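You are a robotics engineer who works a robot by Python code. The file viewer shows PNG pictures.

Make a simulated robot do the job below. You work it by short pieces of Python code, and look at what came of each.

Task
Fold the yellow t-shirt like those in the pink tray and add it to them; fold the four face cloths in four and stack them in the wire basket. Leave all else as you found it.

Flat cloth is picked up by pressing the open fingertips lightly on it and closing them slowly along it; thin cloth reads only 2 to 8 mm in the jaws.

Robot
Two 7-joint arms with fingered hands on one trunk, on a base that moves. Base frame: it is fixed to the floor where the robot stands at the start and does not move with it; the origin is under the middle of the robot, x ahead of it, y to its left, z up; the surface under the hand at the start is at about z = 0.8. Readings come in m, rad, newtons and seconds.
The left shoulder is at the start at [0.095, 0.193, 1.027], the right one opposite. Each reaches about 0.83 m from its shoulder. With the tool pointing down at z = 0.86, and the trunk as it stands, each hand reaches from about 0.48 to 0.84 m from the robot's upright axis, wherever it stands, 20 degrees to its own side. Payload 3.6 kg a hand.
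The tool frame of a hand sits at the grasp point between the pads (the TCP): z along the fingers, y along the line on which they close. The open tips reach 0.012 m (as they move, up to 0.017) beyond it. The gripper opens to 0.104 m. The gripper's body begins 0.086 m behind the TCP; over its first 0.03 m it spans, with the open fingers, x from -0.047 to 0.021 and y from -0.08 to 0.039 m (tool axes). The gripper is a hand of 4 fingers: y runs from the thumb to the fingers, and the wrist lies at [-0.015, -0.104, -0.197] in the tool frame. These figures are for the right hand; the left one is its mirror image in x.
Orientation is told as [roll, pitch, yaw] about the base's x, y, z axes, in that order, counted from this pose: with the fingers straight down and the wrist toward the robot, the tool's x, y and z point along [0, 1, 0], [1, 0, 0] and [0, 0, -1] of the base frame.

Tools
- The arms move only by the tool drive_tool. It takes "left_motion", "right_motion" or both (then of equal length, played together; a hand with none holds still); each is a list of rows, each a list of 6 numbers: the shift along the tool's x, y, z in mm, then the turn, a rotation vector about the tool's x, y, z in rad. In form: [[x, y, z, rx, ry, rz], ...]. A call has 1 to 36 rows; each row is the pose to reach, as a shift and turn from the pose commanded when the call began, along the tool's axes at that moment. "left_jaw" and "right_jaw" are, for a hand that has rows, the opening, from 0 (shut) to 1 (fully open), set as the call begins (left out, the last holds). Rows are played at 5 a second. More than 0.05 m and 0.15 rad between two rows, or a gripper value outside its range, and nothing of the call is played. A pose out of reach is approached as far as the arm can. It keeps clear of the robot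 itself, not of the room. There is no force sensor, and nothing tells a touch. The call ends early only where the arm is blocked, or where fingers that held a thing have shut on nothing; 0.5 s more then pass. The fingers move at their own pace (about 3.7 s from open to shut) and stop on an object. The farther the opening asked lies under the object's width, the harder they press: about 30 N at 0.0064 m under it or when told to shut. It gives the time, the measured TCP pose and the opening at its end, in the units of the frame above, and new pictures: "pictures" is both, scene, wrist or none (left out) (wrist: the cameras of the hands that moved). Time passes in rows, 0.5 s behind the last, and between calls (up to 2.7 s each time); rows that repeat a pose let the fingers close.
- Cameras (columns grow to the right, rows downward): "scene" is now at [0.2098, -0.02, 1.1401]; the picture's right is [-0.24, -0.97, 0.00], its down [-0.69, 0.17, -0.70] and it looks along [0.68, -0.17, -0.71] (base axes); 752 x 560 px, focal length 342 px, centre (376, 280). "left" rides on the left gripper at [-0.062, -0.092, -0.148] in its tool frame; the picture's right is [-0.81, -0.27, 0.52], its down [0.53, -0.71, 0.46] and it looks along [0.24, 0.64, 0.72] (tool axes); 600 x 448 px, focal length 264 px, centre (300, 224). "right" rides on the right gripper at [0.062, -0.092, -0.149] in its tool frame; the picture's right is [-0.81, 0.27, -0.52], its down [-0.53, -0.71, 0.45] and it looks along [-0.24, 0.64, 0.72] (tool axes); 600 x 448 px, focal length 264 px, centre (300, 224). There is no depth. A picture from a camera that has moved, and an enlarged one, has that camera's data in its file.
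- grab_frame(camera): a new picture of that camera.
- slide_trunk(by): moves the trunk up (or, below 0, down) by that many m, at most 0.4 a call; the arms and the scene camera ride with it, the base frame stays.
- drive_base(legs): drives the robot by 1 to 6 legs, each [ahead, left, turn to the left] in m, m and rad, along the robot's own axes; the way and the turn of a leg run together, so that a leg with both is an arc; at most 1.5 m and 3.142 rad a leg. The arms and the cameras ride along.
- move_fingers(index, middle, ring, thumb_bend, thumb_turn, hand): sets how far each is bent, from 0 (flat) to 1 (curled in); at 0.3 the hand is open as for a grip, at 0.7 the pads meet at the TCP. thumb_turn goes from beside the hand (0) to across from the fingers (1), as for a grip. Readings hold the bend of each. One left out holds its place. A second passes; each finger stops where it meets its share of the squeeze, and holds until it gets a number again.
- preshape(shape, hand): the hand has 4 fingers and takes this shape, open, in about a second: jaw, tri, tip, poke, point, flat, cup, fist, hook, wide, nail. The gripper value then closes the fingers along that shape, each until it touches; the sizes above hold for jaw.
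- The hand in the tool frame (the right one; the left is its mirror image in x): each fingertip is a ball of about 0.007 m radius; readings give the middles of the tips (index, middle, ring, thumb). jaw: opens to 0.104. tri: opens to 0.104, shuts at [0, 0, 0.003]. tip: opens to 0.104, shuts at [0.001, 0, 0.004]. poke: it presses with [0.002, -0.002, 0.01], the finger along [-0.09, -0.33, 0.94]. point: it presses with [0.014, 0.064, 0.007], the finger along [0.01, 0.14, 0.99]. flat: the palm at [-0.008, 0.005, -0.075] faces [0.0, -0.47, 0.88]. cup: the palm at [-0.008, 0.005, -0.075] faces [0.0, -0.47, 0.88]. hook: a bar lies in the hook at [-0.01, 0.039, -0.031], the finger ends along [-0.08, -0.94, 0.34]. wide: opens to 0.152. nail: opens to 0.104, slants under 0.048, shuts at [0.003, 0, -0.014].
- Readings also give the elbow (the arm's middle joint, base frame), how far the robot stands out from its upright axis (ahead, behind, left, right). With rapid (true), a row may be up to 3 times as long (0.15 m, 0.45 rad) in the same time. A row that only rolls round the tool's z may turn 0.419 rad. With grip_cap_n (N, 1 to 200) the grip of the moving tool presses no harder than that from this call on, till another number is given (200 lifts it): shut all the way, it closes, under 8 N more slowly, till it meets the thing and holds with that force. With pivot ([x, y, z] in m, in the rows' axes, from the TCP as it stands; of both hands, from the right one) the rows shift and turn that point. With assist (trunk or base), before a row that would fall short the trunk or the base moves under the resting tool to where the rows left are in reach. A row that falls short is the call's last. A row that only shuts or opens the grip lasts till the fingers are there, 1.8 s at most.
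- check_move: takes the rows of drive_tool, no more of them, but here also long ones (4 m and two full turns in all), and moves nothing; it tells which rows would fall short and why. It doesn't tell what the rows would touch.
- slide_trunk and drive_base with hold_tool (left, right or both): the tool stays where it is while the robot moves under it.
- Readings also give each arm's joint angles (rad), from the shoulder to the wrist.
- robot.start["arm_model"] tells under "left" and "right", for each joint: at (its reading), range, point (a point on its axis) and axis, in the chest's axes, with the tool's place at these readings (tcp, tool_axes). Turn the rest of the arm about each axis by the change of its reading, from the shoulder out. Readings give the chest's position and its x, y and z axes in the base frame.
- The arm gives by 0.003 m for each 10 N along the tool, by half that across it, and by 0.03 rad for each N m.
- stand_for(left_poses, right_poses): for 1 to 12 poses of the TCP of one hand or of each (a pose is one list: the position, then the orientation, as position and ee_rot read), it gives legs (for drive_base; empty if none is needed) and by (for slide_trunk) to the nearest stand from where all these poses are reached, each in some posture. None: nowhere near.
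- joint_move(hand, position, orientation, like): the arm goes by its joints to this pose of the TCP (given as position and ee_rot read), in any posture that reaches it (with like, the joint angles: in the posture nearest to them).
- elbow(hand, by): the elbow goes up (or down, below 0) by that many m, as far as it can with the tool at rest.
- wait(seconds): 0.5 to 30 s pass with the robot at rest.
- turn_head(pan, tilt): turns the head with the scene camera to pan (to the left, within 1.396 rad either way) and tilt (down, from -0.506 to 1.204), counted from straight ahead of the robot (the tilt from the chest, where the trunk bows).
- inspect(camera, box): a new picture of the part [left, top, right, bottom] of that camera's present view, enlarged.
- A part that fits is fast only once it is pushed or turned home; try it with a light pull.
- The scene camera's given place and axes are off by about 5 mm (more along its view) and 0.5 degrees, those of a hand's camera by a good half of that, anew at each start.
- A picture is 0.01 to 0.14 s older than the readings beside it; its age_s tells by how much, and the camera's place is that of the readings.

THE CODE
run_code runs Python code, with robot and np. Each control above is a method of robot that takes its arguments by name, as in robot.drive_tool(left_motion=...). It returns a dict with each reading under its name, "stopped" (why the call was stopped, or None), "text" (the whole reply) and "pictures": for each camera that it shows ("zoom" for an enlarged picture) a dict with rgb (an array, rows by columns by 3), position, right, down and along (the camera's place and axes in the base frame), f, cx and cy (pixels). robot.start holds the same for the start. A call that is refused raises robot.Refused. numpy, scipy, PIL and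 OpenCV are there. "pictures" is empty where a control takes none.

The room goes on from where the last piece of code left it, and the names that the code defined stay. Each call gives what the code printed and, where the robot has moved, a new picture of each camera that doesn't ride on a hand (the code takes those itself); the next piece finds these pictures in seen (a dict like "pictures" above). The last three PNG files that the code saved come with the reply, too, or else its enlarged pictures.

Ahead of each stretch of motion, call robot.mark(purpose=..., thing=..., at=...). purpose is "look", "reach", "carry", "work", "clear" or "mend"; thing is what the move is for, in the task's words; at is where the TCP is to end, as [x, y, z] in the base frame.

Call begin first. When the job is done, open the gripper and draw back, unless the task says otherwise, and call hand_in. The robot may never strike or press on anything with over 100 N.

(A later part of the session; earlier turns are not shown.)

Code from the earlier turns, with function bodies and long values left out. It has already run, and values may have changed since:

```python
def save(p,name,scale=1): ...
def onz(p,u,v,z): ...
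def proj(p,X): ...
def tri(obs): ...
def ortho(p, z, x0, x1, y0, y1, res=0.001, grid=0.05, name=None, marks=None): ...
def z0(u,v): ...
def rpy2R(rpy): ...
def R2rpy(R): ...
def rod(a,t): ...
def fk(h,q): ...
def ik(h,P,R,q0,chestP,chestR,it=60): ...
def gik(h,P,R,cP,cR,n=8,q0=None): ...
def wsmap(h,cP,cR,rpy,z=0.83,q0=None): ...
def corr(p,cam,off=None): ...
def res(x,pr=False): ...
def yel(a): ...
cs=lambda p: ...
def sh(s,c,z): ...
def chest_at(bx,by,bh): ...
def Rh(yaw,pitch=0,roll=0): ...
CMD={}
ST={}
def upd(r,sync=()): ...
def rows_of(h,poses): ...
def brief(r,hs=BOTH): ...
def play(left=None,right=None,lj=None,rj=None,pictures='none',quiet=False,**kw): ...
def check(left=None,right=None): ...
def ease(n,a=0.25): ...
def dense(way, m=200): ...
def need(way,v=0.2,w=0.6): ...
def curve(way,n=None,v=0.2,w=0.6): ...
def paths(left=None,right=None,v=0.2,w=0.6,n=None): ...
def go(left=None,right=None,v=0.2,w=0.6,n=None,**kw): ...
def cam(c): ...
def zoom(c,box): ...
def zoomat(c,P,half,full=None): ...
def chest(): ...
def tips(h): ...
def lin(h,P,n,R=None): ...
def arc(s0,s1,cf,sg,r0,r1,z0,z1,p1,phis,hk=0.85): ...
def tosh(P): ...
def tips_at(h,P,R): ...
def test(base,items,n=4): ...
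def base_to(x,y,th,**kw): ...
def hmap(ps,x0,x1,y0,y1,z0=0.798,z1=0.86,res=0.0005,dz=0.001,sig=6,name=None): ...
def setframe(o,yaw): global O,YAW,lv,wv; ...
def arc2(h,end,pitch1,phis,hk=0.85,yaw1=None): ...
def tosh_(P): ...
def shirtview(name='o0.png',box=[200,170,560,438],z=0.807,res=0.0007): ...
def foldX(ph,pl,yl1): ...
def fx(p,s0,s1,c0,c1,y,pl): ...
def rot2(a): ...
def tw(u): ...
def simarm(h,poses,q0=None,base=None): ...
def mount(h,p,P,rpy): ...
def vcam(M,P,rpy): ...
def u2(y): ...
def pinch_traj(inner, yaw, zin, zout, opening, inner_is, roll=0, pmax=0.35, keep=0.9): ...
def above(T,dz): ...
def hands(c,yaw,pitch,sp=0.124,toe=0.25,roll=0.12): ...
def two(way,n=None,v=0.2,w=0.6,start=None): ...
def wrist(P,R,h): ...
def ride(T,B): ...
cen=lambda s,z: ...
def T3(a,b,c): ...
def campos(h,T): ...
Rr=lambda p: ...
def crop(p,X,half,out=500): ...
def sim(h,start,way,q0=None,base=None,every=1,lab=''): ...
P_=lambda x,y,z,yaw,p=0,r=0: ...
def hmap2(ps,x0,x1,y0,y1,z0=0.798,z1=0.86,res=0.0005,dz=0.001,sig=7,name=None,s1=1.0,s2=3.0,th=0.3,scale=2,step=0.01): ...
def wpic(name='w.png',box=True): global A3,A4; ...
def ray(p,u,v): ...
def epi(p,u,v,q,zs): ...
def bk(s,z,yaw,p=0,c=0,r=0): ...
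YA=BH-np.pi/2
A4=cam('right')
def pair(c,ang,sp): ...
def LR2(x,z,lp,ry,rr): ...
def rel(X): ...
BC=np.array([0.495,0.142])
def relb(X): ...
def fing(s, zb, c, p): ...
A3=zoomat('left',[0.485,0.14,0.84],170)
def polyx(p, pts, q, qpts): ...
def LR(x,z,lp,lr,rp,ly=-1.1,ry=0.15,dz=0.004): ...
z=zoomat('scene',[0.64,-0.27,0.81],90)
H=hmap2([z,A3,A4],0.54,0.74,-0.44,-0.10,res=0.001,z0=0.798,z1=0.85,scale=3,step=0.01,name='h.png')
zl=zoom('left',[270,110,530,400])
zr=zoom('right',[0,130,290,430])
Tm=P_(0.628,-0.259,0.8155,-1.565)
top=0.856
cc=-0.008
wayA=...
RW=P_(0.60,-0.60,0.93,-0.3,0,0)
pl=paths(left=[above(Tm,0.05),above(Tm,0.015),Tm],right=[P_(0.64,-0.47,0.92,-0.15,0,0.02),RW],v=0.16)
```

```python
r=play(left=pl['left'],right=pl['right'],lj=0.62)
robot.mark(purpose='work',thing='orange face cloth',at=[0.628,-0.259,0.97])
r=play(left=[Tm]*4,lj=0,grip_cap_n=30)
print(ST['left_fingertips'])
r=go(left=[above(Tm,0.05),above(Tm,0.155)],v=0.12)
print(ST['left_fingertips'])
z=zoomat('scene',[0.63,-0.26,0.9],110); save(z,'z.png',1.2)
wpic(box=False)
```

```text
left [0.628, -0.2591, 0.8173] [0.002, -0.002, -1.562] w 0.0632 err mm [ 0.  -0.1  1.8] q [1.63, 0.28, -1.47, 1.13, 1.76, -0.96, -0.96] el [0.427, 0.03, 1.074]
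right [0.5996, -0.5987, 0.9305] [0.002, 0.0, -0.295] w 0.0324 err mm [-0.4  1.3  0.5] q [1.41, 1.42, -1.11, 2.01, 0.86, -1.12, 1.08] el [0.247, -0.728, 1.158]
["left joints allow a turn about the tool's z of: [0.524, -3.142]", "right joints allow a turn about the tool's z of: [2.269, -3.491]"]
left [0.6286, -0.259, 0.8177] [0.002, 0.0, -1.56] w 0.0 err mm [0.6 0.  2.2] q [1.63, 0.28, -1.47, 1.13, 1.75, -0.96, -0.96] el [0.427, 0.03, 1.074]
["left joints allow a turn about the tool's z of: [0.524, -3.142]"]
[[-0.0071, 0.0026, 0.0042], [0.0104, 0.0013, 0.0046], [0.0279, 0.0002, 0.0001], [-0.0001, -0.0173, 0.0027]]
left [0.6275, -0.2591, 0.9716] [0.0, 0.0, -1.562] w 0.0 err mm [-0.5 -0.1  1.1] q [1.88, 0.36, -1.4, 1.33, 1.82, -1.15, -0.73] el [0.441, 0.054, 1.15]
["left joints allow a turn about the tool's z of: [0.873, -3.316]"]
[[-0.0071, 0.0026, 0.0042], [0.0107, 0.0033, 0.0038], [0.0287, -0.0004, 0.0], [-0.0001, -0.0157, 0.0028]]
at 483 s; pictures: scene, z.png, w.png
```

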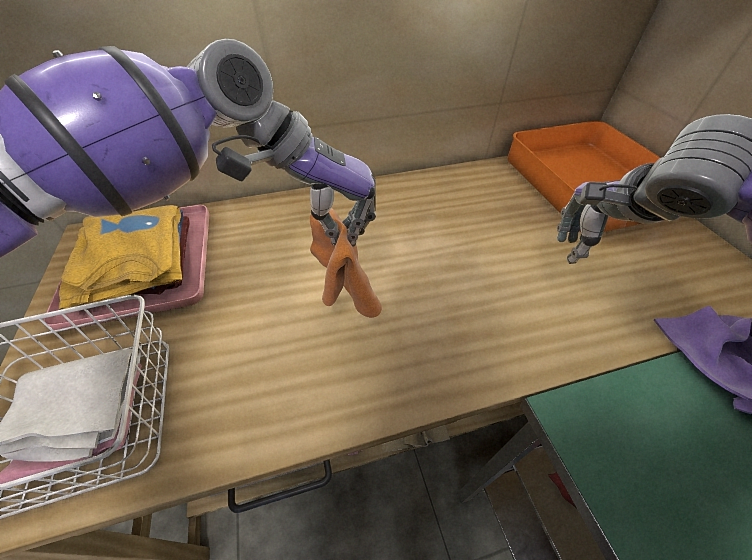

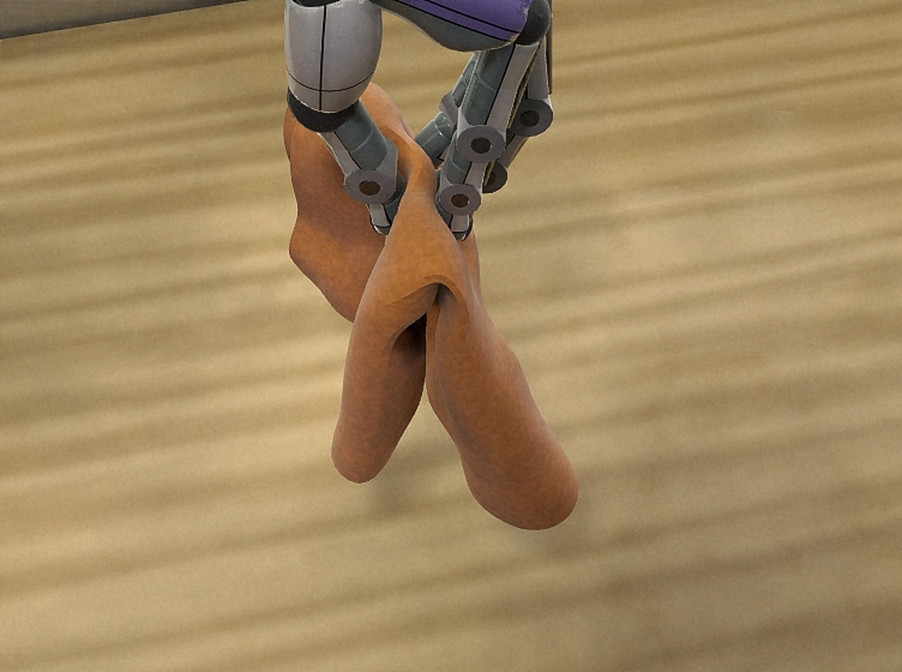

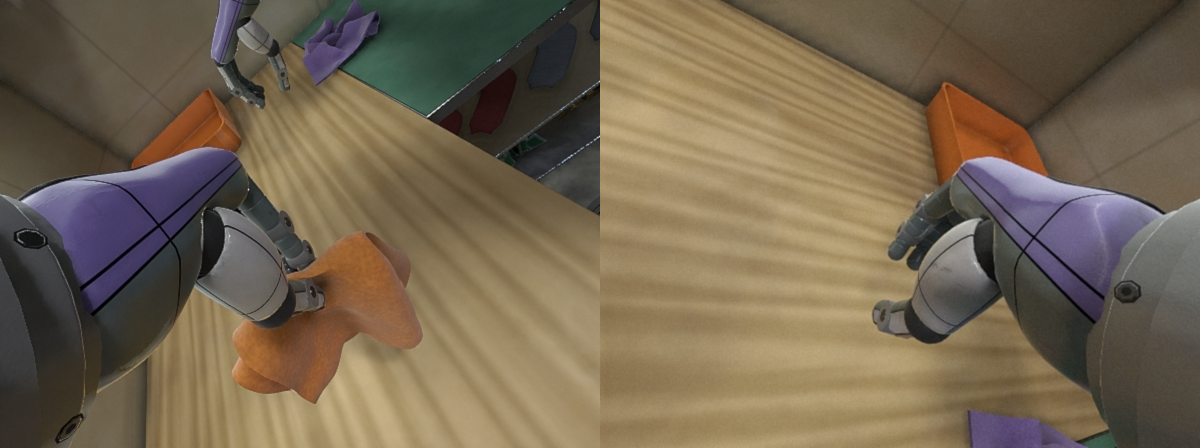

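```python
zl=zoom('left',[200,200,460,420]); save(zl,'zl.png',1.5)
```

```text
at 484 s; pictures: zl.png
```

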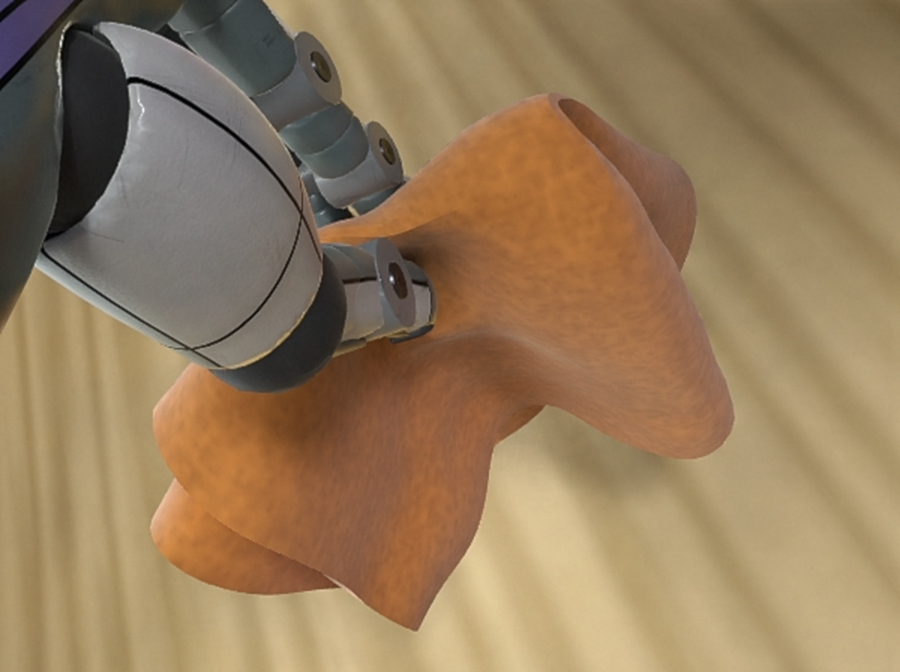

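```python
robot.mark(purpose='carry',thing='orange face cloth',at=[0.493,0.095,0.881])
r=go(left=[P_(0.60,-0.17,1.04,-1.53,0.07),P_(0.54,0.0,1.065,-1.47,0.13),bk(-0.03,1.06,YA,0.2,cc),bk(-0.052,1.02,YA,0.23,cc)],v=0.2)
r=robot.turn_head(pan=0.35,tilt=0.85); upd(r)
z=zoomat('scene',[0.49,0.15,0.9],130); save(z,'z.png',1.2)
wpic(box=False)
```

```text
left [0.4795, 0.1927, 1.0208] [0.002, 0.23, -1.431] w 0.0 err mm [-0.3  0.3  0.8] q [1.89, 1.44, -1.27, 1.64, 1.96, -1.6, -1.24] el [0.201, 0.265, 1.19]
["left joints allow a turn about the tool's z of: [2.094, -2.618]"]
at 490 s; pictures: scene, z.png, w.png
```

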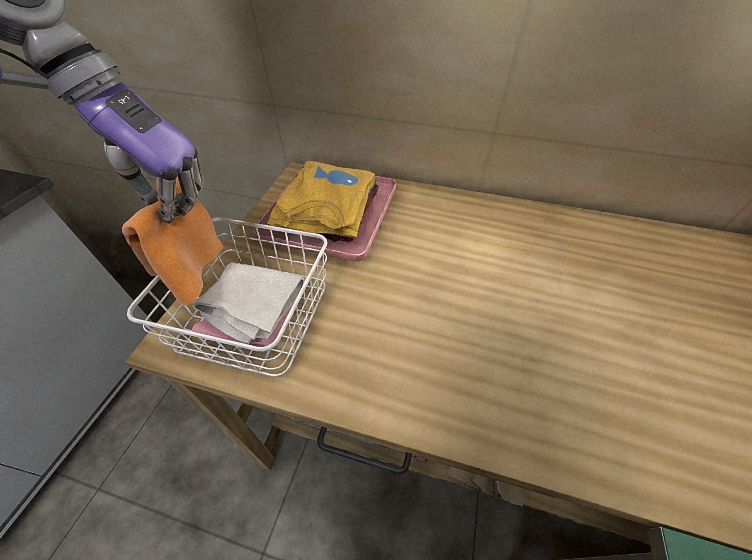

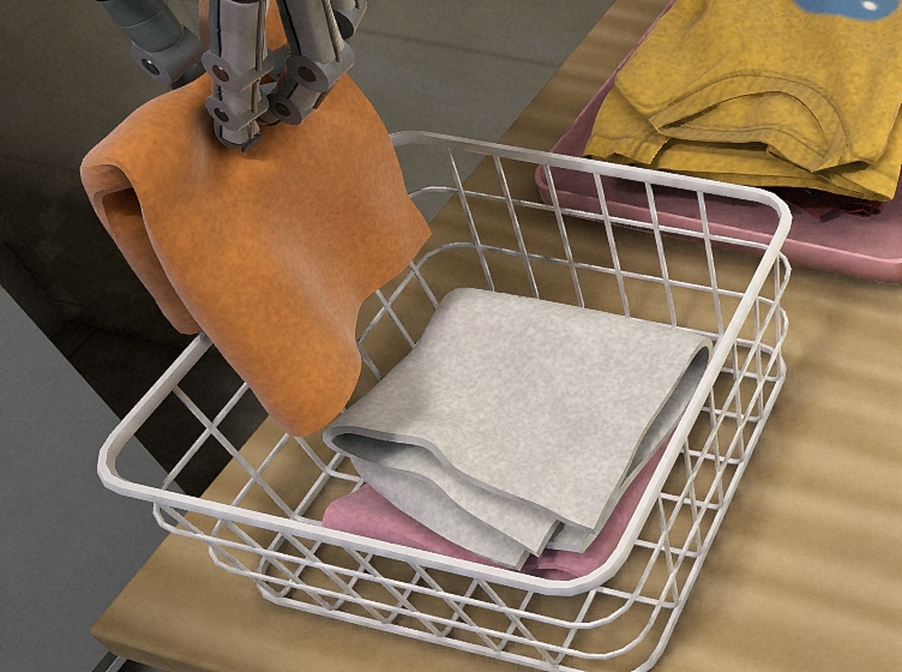

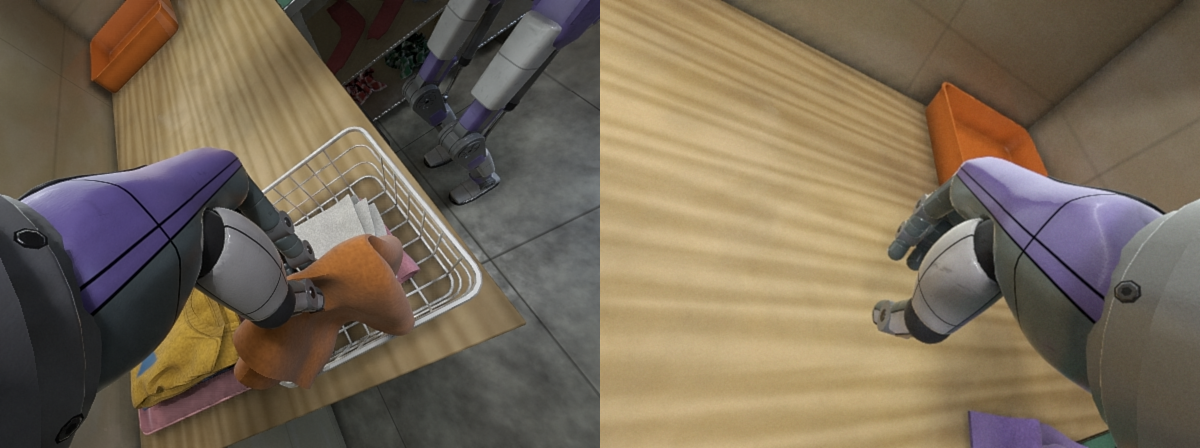

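```python
def rb(X):
    d=np.array(X[:2])-np.array(BC[:2]); 
    return np.round([d@np.array([np.cos(YA),np.sin(YA)]), d@np.array([-np.sin(YA),np.cos(YA)]), X[2]],3)
zl=zoom('left',[200,190,500,415]); save(zl,'zl.png',1.5)
for nm,ob in [('thumb near',[(z,187/1.2,330/1.2),(A3,409,330)]),('finger near',[(z,305/1.2,435/1.2),(A3,398,250)]),('top near',[(z,84/1.2,168/1.2),(A3,362,234)])]:
    X,e=tri(ob); print(nm,rb(X),e)
for nm,ob in [('rim NL',[(z,103/1.2,470/1.2),(A3,478,285)]),('rim NR',[(z,595/1.2,585/1.2),(A3,358,129)])]:
    X,e=tri(ob); print(nm,rb(X),e)
print(rb(CMD['left'][0]))
for (u,v) in [(200,345),(400,140),(787,205)]:
    print(rb(onz(z,u/1.2,v/1.2,0.91)))
for (u,v) in [(325,435),(455,292),(710,340),(597,533),(520,568)]:
    print('white',rb(onz(z,u/1.2,v/1.2,0.853)))
```

```text
thumb near [-0.111 -0.039  0.914] [0.0007, 0.0007]
finger near [-0.041 -0.068  0.898] [0.0005, 0.0005]
top near [-0.058 -0.061  1.04 ] [0.0044, 0.0044]
rim NL [-0.103 -0.108  0.906] [0.0, 0.0]
rim NR [ 0.111 -0.106  0.905] [0.0023, 0.0023]
[-0.052 -0.008  1.02 ]
[-0.104 -0.043  0.91 ]
[-0.097  0.102  0.91 ]
[0.111 0.107 0.91 ]
white [-0.071 -0.041  0.853]
white [-0.06   0.057  0.853]
white [0.081 0.06  0.853]
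white [ 0.076 -0.057  0.853]
white [ 0.052 -0.081  0.853]
at 490 s; pictures: zl.png
```

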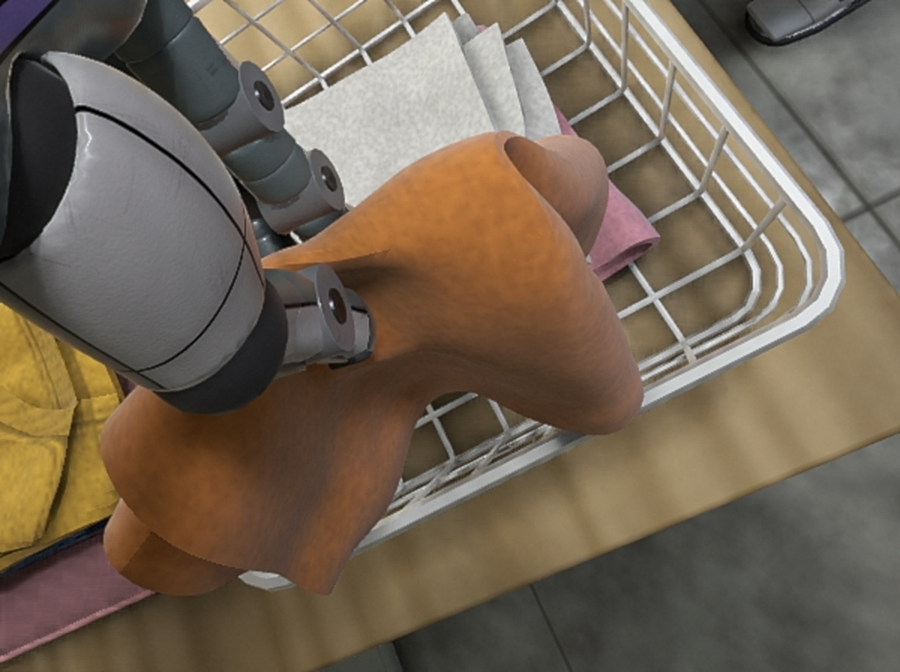

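```python
for zz in [0.91,0.92,0.93,0.94,0.95,0.96]:
    print(zz, rb(onz(zl,330/1.5,592/1.5,zz)), rb(onz(zl,115/1.5,560/1.5,zz)))
for zz in [0.90,0.91,0.92,0.93]:
    print('far finger corner',rb(onz(z,431/1.2,233/1.2,zz)))
print(rb(tri([(z,431/1.2,233/1.2),(zl,110/1.5,550/1.5)])[0]),tri([(z,431/1.2,233/1.2),(zl,110/1.5,550/1.5)])[1])
```

```text
0.91 [-0.119  0.075  0.91 ] [-0.08   0.155  0.91 ]
0.92 [-0.119  0.07   0.92 ] [-0.081  0.147  0.92 ]
0.93 [-0.118  0.065  0.93 ] [-0.082  0.139  0.93 ]
0.94 [-0.118  0.059  0.94 ] [-0.083  0.131  0.94 ]
0.95 [-0.117  0.054  0.95 ] [-0.084  0.122  0.95 ]
0.96 [-0.117  0.049  0.96 ] [-0.085  0.114  0.96 ]
far finger corner [-0.054  0.054  0.9  ]
far finger corner [-0.045  0.045  0.91 ]
far finger corner [-0.036  0.037  0.92 ]
far finger corner [-0.027  0.028  0.93 ]
[-0.078  0.11   0.899] [0.0427, 0.0427]
at 490 s; pictures: none, as the robot has not moved
```

```python
way=[bk(-0.036,1.022,YA,0.16,cc),bk(-0.027,1.005,YA,0.1,cc),bk(-0.03,0.99,YA,0.1,cc),bk(-0.05,0.985,YA,0.27,cc),bk(-0.056,0.975,YA,0.38,cc)]
r=go(left=way,v=0.07,w=0.4)
z=zoomat('scene',[0.49,0.15,0.9],110); save(z,'z.png',1.2)
zl=zoom('left',[200,170,540,425]); save(zl,'zl.png',1.5)
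```

```text
left [0.479, 0.1963, 0.9758] [0.002, 0.379, -1.429] w 0.0 err mm [-0.3 -0.   0.8] q [1.8, 1.42, -1.3, 1.73, 1.79, -1.52, -1.18] el [0.204, 0.265, 1.182]
["left joints allow a turn about the tool's z of: [2.269, -2.443]"]
at 492 s; pictures: scene, z.png, zl.png
```

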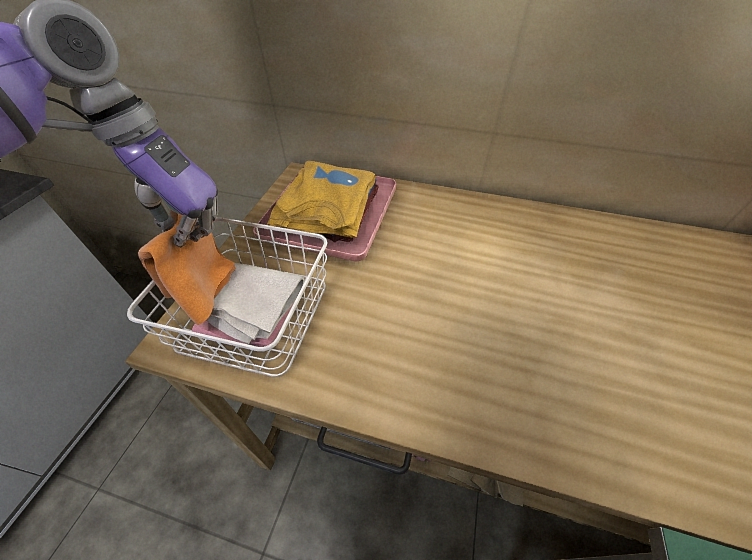

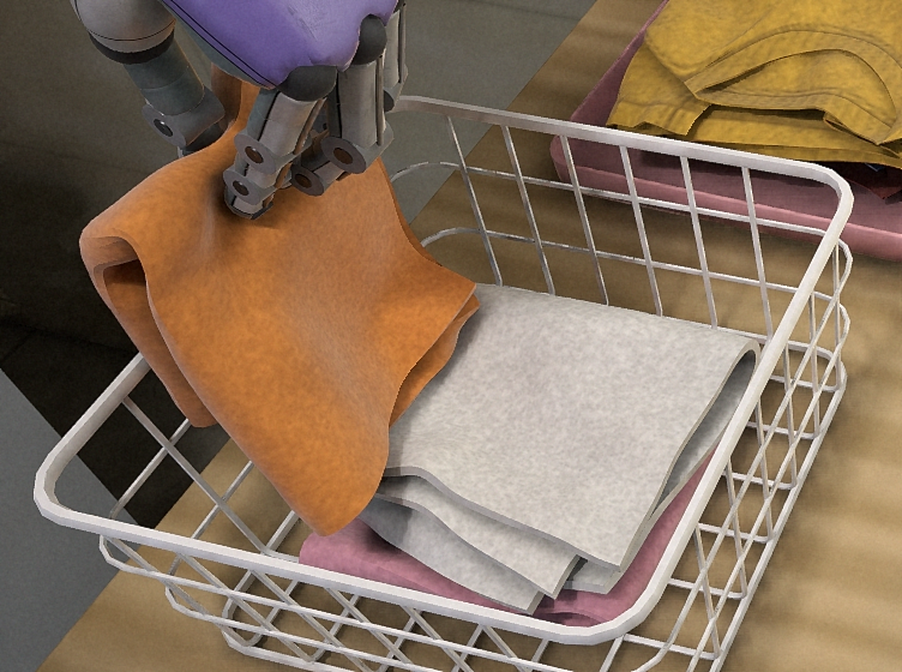

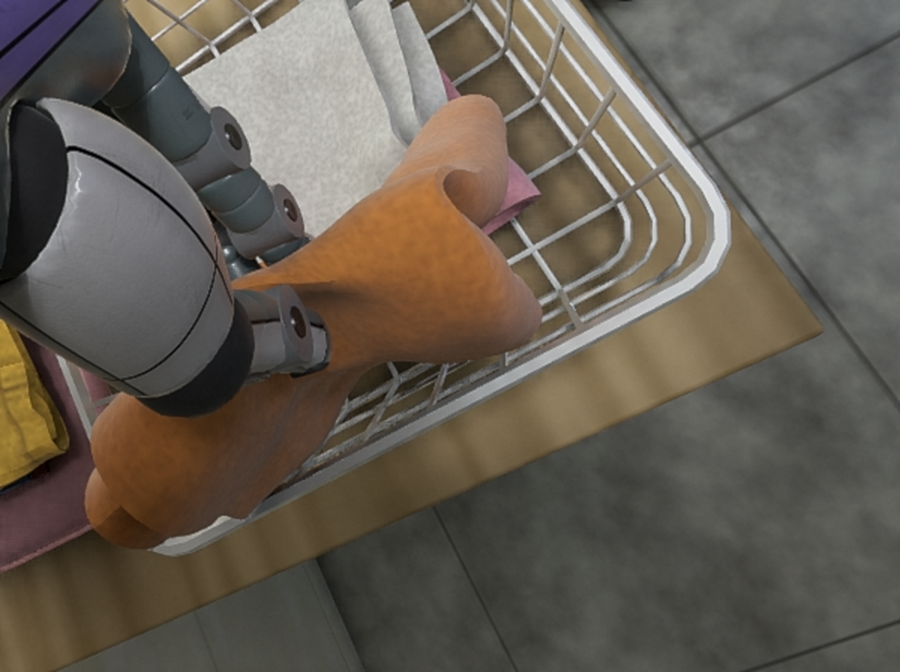

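```python
X,e=tri([(z,330/1.2,533/1.2),(zl,485/1.5,97/1.5)]); print('finger near',rb(X),e)
X,e=tri([(z,200/1.2,425/1.2),(zl,535/1.5,325/1.5)]); print('thumb near',rb(X),e)
X,e=tri([(z,478/1.2,285/1.2),(zl,262/1.5,262/1.5)]); print('finger far?',rb(X),e)
for zz in [0.86,0.87,0.88,0.89,0.9]:
    print(rb(onz(z,477/1.2,287/1.2,zz)),rb(onz(z,480/1.2,303/1.2,zz)),rb(onz(z,392/1.2,425/1.2,zz)))
z2=zoom('scene',[180,240,270,330]); save(z2,'z2.png',1.2)
```

```text
finger near [-0.022 -0.08   0.874] [0.0006, 0.0006]
thumb near [-0.101 -0.049  0.873] [0.0003, 0.0003]
finger far? [-0.03   0.034  0.879] [0.0053, 0.0053]
[-0.045  0.054  0.86 ] [-0.039  0.045  0.86 ] [-0.039 -0.022  0.86 ]
[-0.037  0.046  0.87 ] [-0.031  0.038  0.87 ] [-0.031 -0.028  0.87 ]
[-0.029  0.038  0.88 ] [-0.023  0.031  0.88 ] [-0.023 -0.034  0.88 ]
[-0.021  0.031  0.89 ] [-0.016  0.023  0.89 ] [-0.016 -0.04   0.89 ]
[-0.013  0.023  0.9  ] [-0.008  0.016  0.9  ] [-0.008 -0.046  0.9  ]
at 492 s; pictures: z2.png
```

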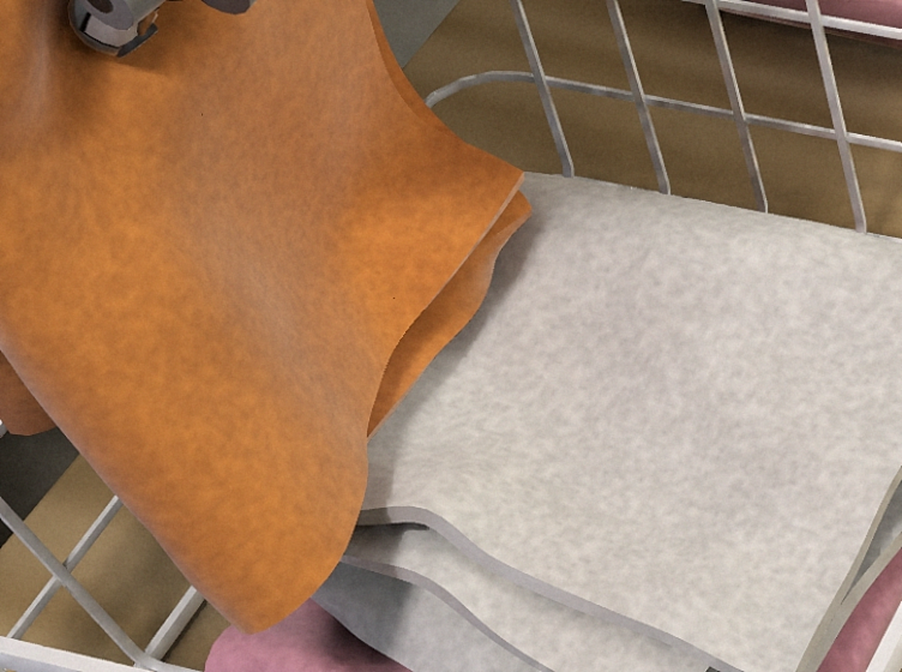

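```python
way=[bk(-0.062,0.992,YA,0.38,cc+0.002),bk(-0.068,1.002,YA,0.4,cc+0.003)]
r=go(left=way,v=0.05,w=0.4)
z=zoomat('scene',[0.49,0.15,0.9],110); save(z,'z.png',1.2)
zl=zoom('left',[200,170,540,425]); save(zl,'zl.png',1.5)
```

```text
left [0.4801, 0.2085, 1.0026] [0.002, 0.405, -1.429] w 0.0 err mm [-0.5 -0.1  0.6] q [1.94, 1.42, -1.36, 1.69, 1.8, -1.6, -1.19] el [0.207, 0.264, 1.19]
["left joints allow a turn about the tool's z of: [2.269, -2.443]"]
at 494 s; pictures: scene, z.png, zl.png
```

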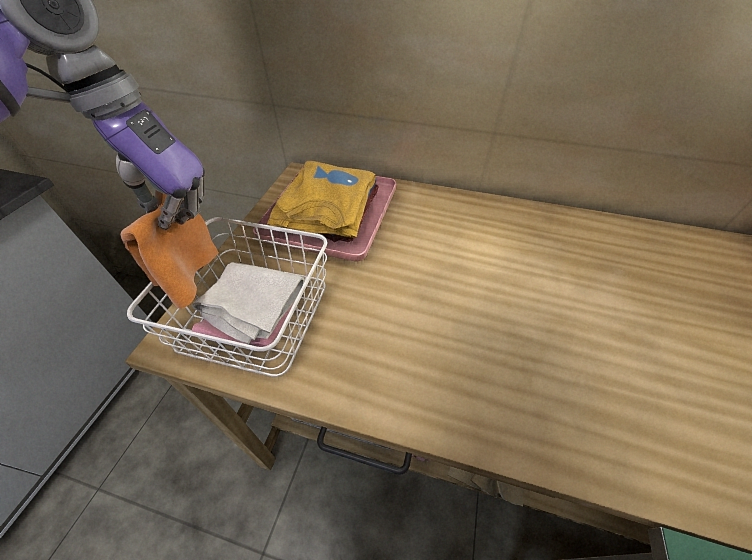

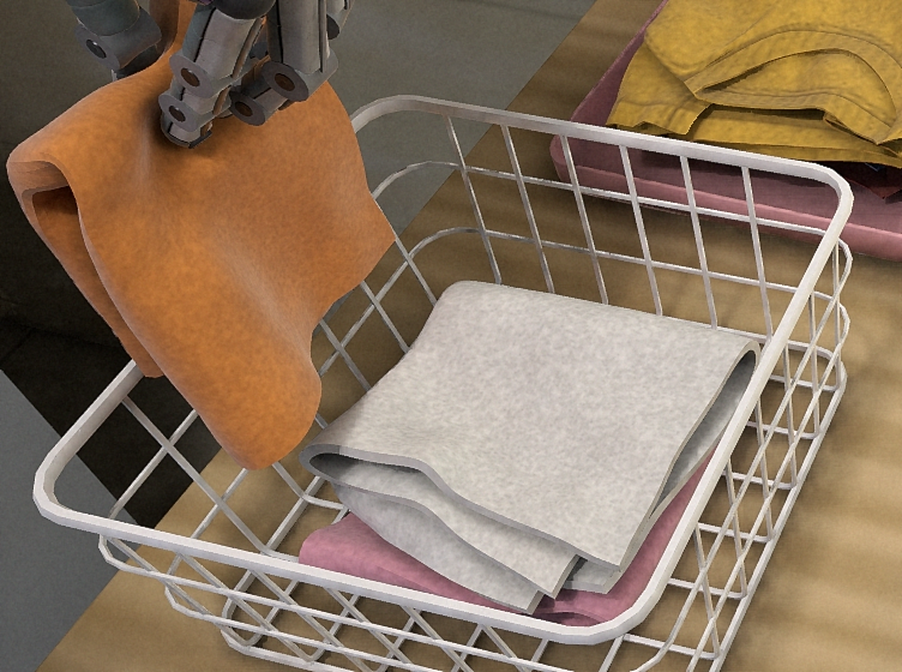

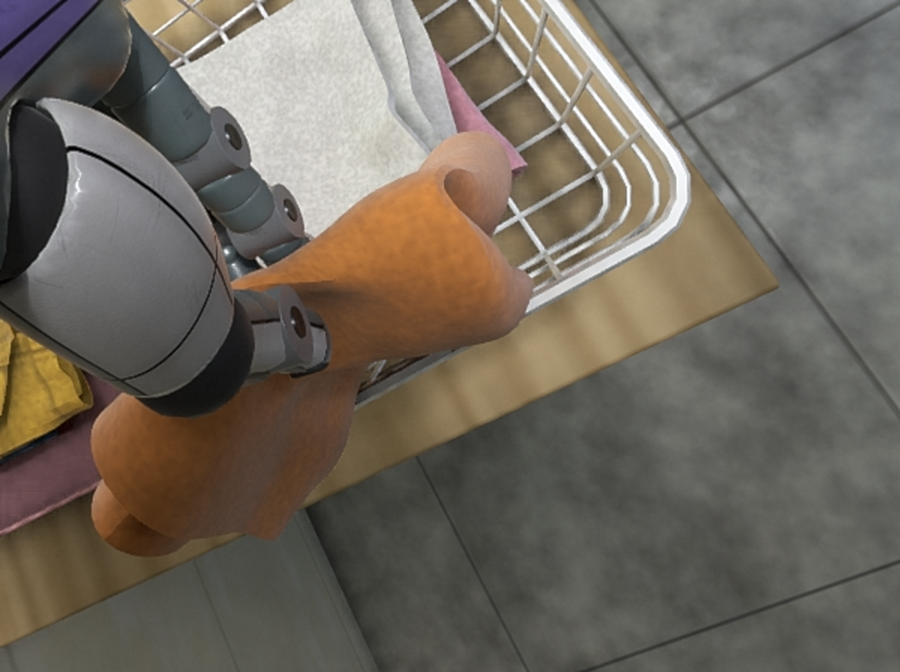

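```python
X,e=tri([(z,258/1.2,467/1.2),(zl,485/1.5,135/1.5)]); print('finger near',rb(X),e)
X,e=tri([(z,396/1.2,238/1.2),(zl,262/1.5,262/1.5)]); print('finger far?',rb(X),e)
X,e=tri([(z,150/1.2,376/1.2),(zl,532/1.5,290/1.5)]); print('thumb near',rb(X),e)
hm=hmap2([z,zl],0.40,0.58,0.05,0.24,res=0.001,z0=0.82,z1=0.89,scale=4,step=0.01,name='h.png')
print([type(a) for a in hm])
```

```text
finger near [-0.048 -0.07   0.893] [0.0014, 0.0014]
finger far? [-0.048  0.029  0.912] [0.0001, 0.0001]
thumb near [-0.104 -0.052  0.904] [0.001, 0.001]
[<class 'numpy.ndarray'>, <class 'numpy.ndarray'>]
at 494 s; pictures: h.png
```

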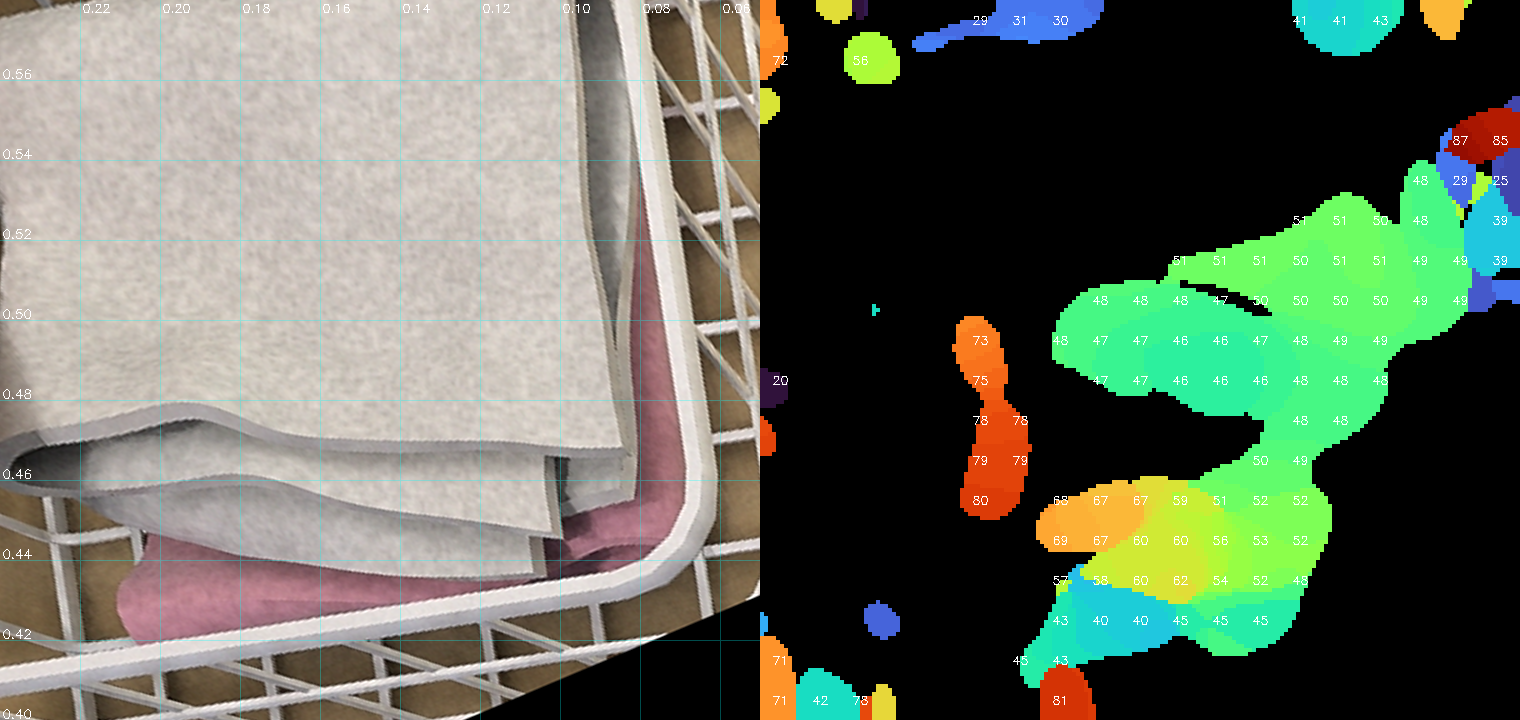

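```python
way=[bk(-0.068,1.015,YA,0.38,cc+0.004)]
r=go(left=way,v=0.05,w=0.4)
z=zoomat('scene',[0.49,0.15,0.9],110); save(z,'z.png',1.2)
zl=zoom('left',[200,170,540,425]); save(zl,'zl.png',1.5)
```

```text
left [0.4814, 0.2083, 1.0154] [-0.002, 0.381, -1.431] w 0.0 err mm [-0.2 -0.5  0.4] q [1.96, 1.41, -1.34, 1.67, 1.83, -1.64, -1.2] el [0.209, 0.264, 1.192]
["left joints allow a turn about the tool's z of: [2.094, -2.443]"]
at 496 s; pictures: scene, z.png, zl.png
```

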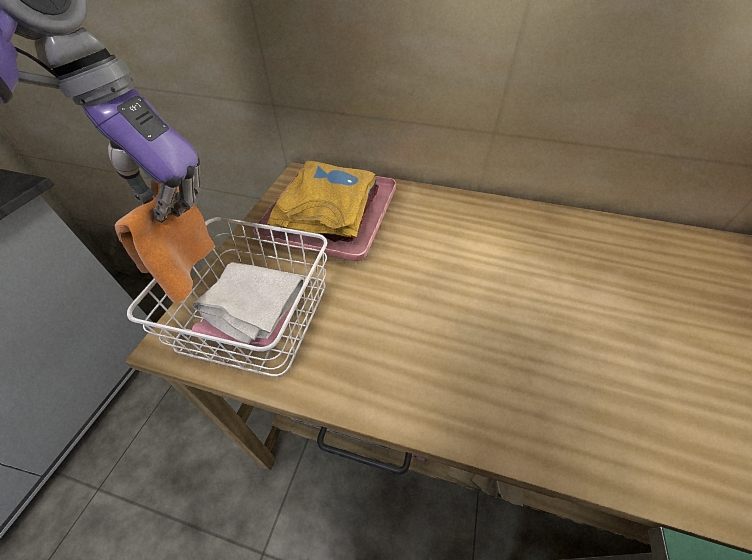

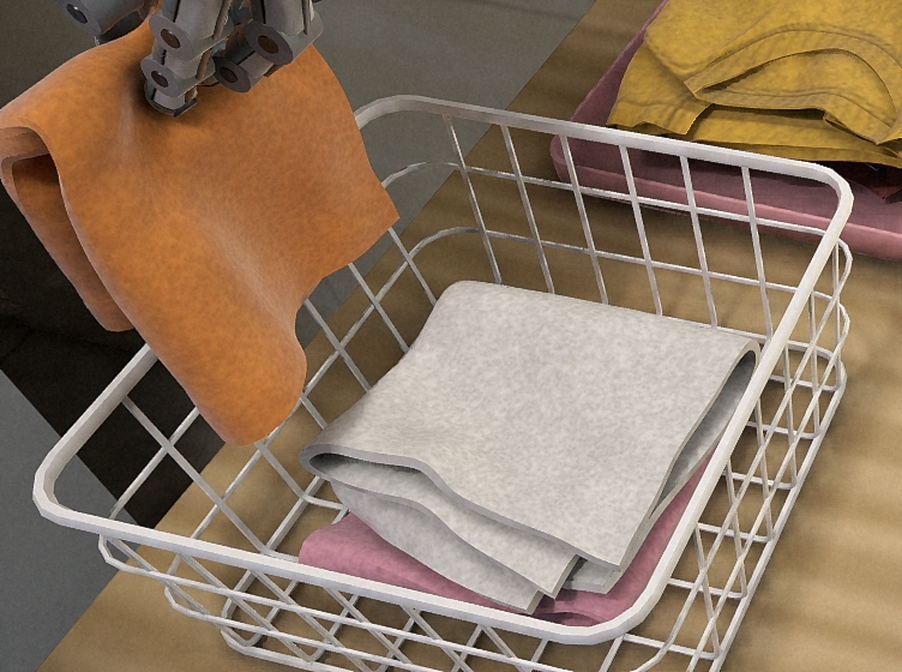

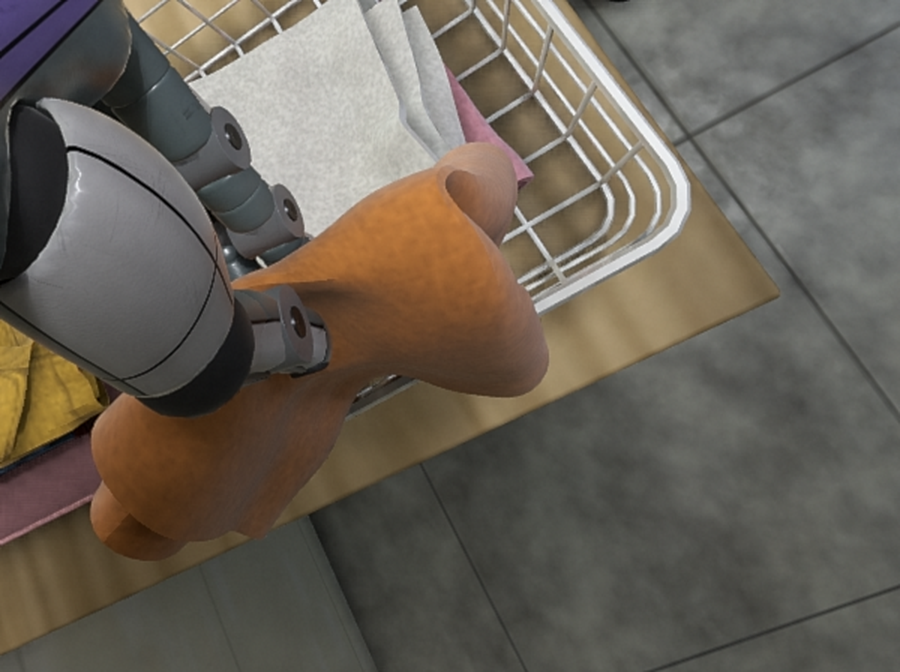

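```python
X,e=tri([(z,245/1.2,443/1.2),(zl,492/1.5,146/1.5)]); print('finger near',rb(X),e)
X,e=tri([(z,399/1.2,218/1.2),(zl,262/1.5,262/1.5)]); print('finger far?',rb(X),e)
X,e=tri([(z,112/1.2,330/1.2),(zl,535/1.5,385/1.5)]); print('thumb near',rb(X),e)
for zz in [0.89,0.9,0.91,0.92]: print(rb(onz(z,300/1.2,310/1.2,zz)))
for (u,v) in [(305,452),(350,405),(410,345),(455,285)]:
    print([rb(onz(z,u/1.2,v/1.2,zz)) for zz in (0.855,0.87)])
```

```text
finger near [-0.05  -0.069  0.905] [0.0006, 0.0006]
finger far? [-0.045  0.031  0.921] [0.0004, 0.0004]
thumb near [-0.131 -0.035  0.905] [0.0007, 0.0007]
[-0.083  0.001  0.89 ]
[-0.073 -0.005  0.9  ]
[-0.064 -0.012  0.91 ]
[-0.054 -0.019  0.92 ]
[array([-0.068, -0.04 ,  0.855]), array([-0.056, -0.048,  0.87 ])]
[array([-0.065, -0.015,  0.855]), array([-0.052, -0.024,  0.87 ])]
[array([-0.059,  0.02 ,  0.855]), array([-0.047,  0.01 ,  0.87 ])]
[array([-0.059,  0.056,  0.855]), array([-0.046,  0.044,  0.87 ])]
at 496 s; pictures: none, as the robot has not moved
```

```python
c2=-0.003
way=[bk(-0.078,1.0,YA,0.42,c2),bk(-0.079,0.98,YA,0.45,c2),bk(-0.072,0.967,YA,0.45,c2),bk(-0.04,0.958,YA,0.45,c2),bk(-0.012,0.945,YA,0.42,c2)]
r=go(left=way,v=0.07,w=0.4)
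z=zoomat('scene',[0.49,0.15,0.9],110); save(z,'z.png',1.2)
zl=zoom('left',[200,170,540,425]); save(zl,'zl.png',1.5)
```

```text
left [0.4895, 0.1532, 0.9453] [0.0, 0.419, -1.428] w 0.0 err mm [-0.9 -0.3  0.3] q [1.8, 1.35, -1.38, 1.82, 1.71, -1.44, -1.03] el [0.227, 0.259, 1.175]
["left joints allow a turn about the tool's z of: [2.443, -2.269]"]
at 501 s; pictures: scene, z.png, zl.png
```

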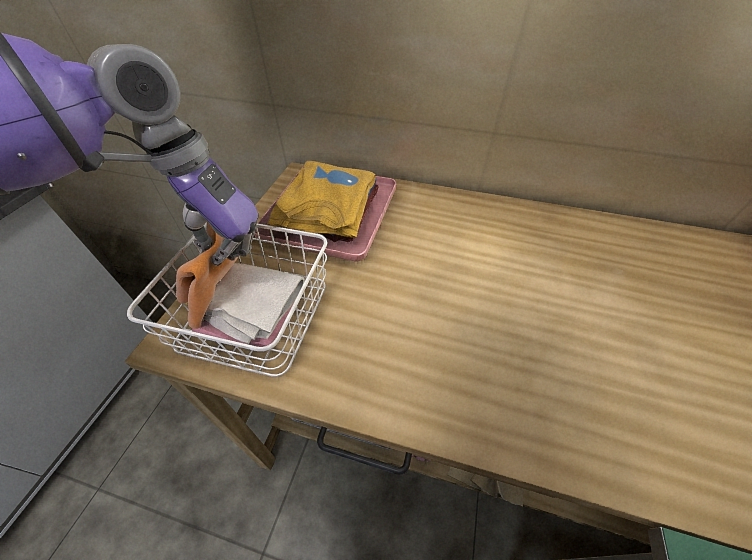

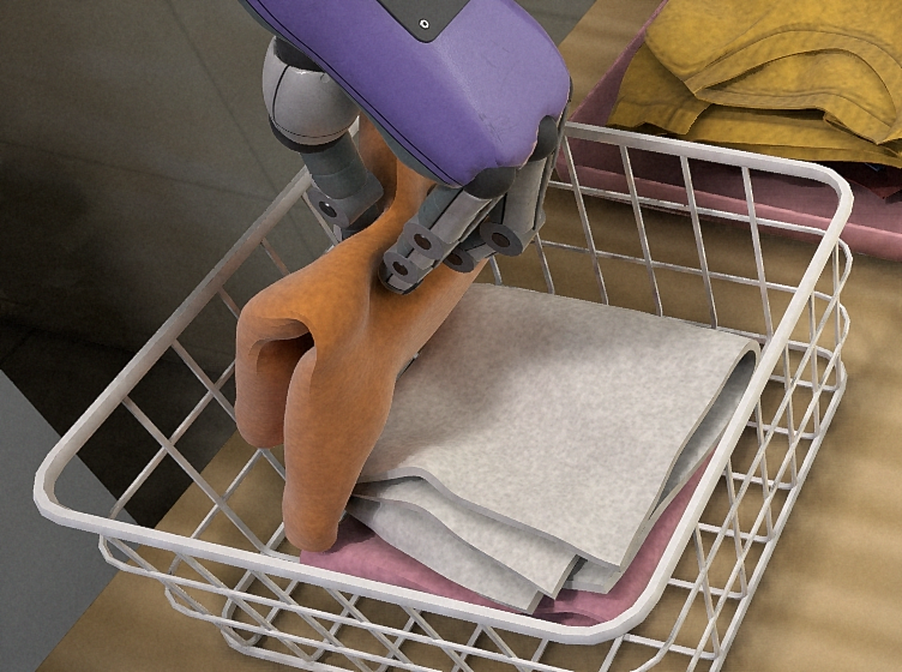

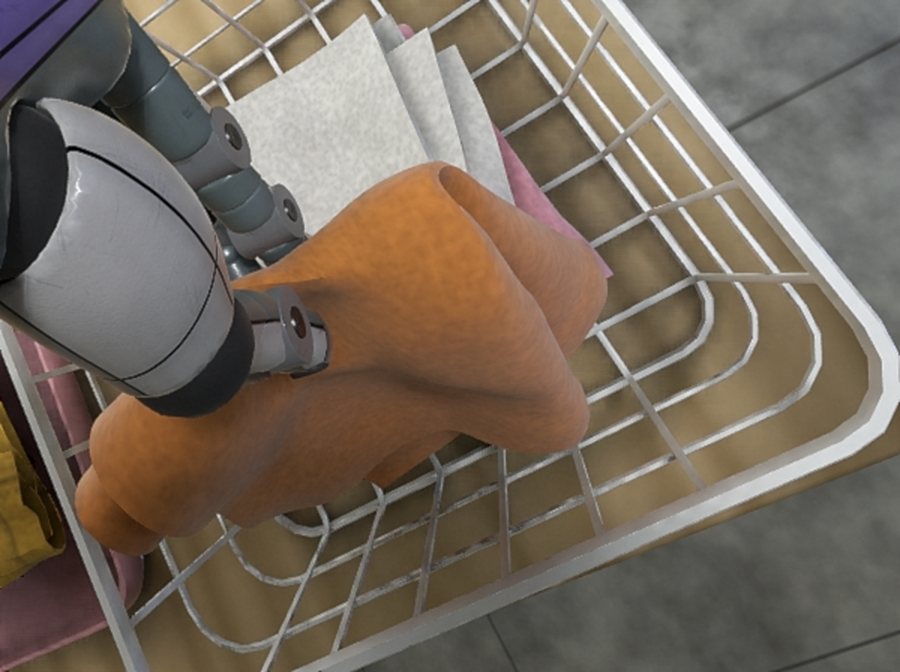

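```python
way=[bk(0.015,0.928,YA,0.36,c2),bk(0.037,0.905,YA,0.22,c2),bk(0.05,0.881,YA,0.06,c2)]
r=go(left=way,v=0.07,w=0.4)
z=zoomat('scene',[0.49,0.15,0.9],110); save(z,'z.png',1.2)
zl=zoom('left',[200,170,540,425]); save(zl,'zl.png',1.5)
```

```text
left [0.4988, 0.092, 0.8819] [0.002, 0.059, -1.428] w 0.0 err mm [-0.2 -0.1  0.9] q [1.63, 1.33, -1.44, 1.72, 2.01, -1.1, -1.27] el [0.228, 0.257, 1.155]
["left joints allow a turn about the tool's z of: [2.269, -3.491]"]
at 503 s; pictures: scene, z.png, zl.png
```

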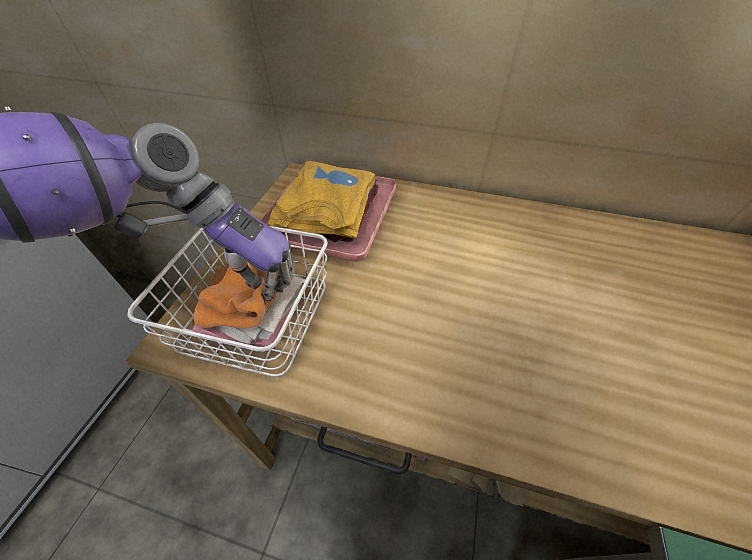

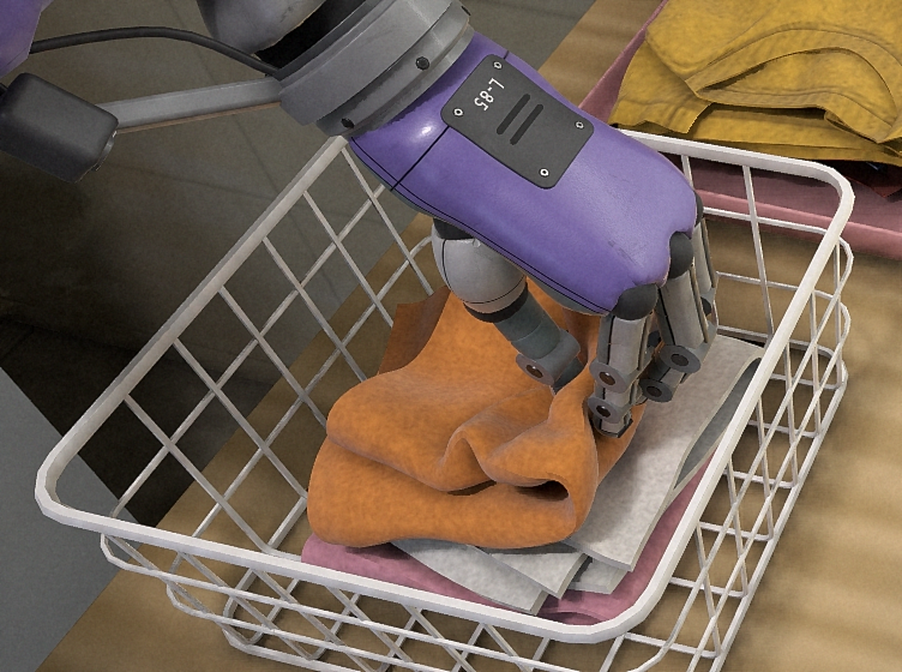

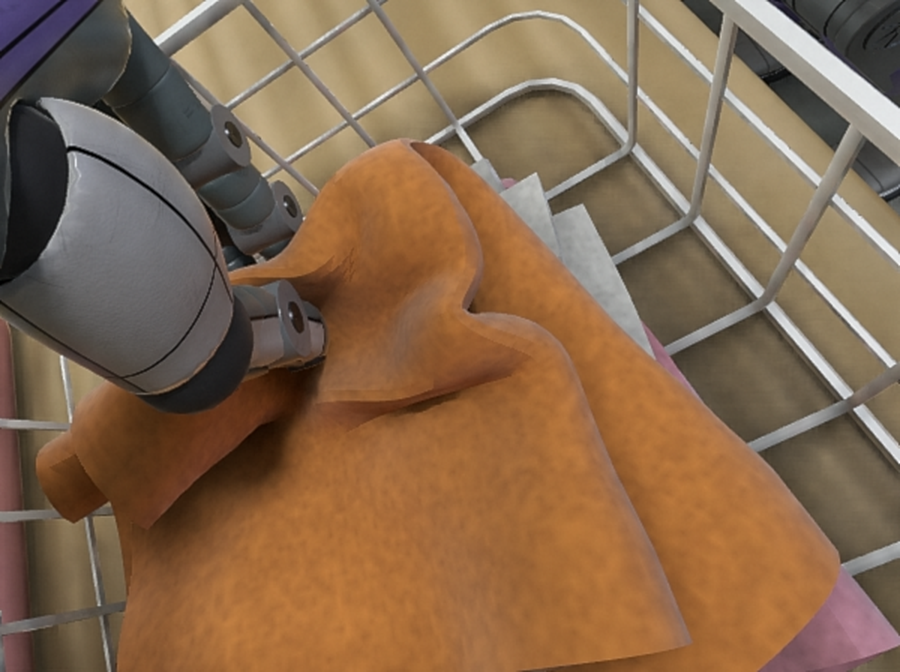

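```python
robot.mark(purpose='clear',thing='orange face cloth',at=[float(v) for v in bk(0.02,0.99,YA,-0.1,c2)[0]])
T0=CMD['left']
T1=bk(0.053,0.884,YA,-0.04,c2);T2=bk(0.055,0.888,YA,-0.13,c2);T3=bk(0.055,0.893,YA,-0.2,c2)
r=play(left=[T0,T1,T2,T3,T3],lj=0.28)
r=go(left=[bk(0.052,0.92,YA,-0.2,c2),bk(0.03,0.985,YA,-0.1,c2)],v=0.08,w=0.4)
z=zoomat('scene',[0.49,0.15,0.88],100); save(z,'z.png',1.2)
zl=zoom('left',[200,120,540,375]); save(zl,'zl.png',1.5)
```

```text
left [0.4995, 0.087, 0.8935] [0.0, -0.204, -1.429] w 0.0289 err mm [-0.2 -0.1  0.5] q [1.53, 1.35, -1.38, 1.6, 2.35, -1.12, -1.57] el [0.219, 0.259, 1.15]
["left joints allow a turn about the tool's z of: [2.094, -0.873]"]
left [0.4961, 0.1116, 0.9859] [0.002, -0.098, -1.429] w 0.03 err mm [-0.1 -0.3  0.9] q [1.69, 1.42, -1.25, 1.67, 2.23, -1.34, -1.32] el [0.205, 0.264, 1.175]
["left joints allow a turn about the tool's z of: [2.094, -3.665]"]
at 507 s; pictures: scene, z.png, zl.png
```

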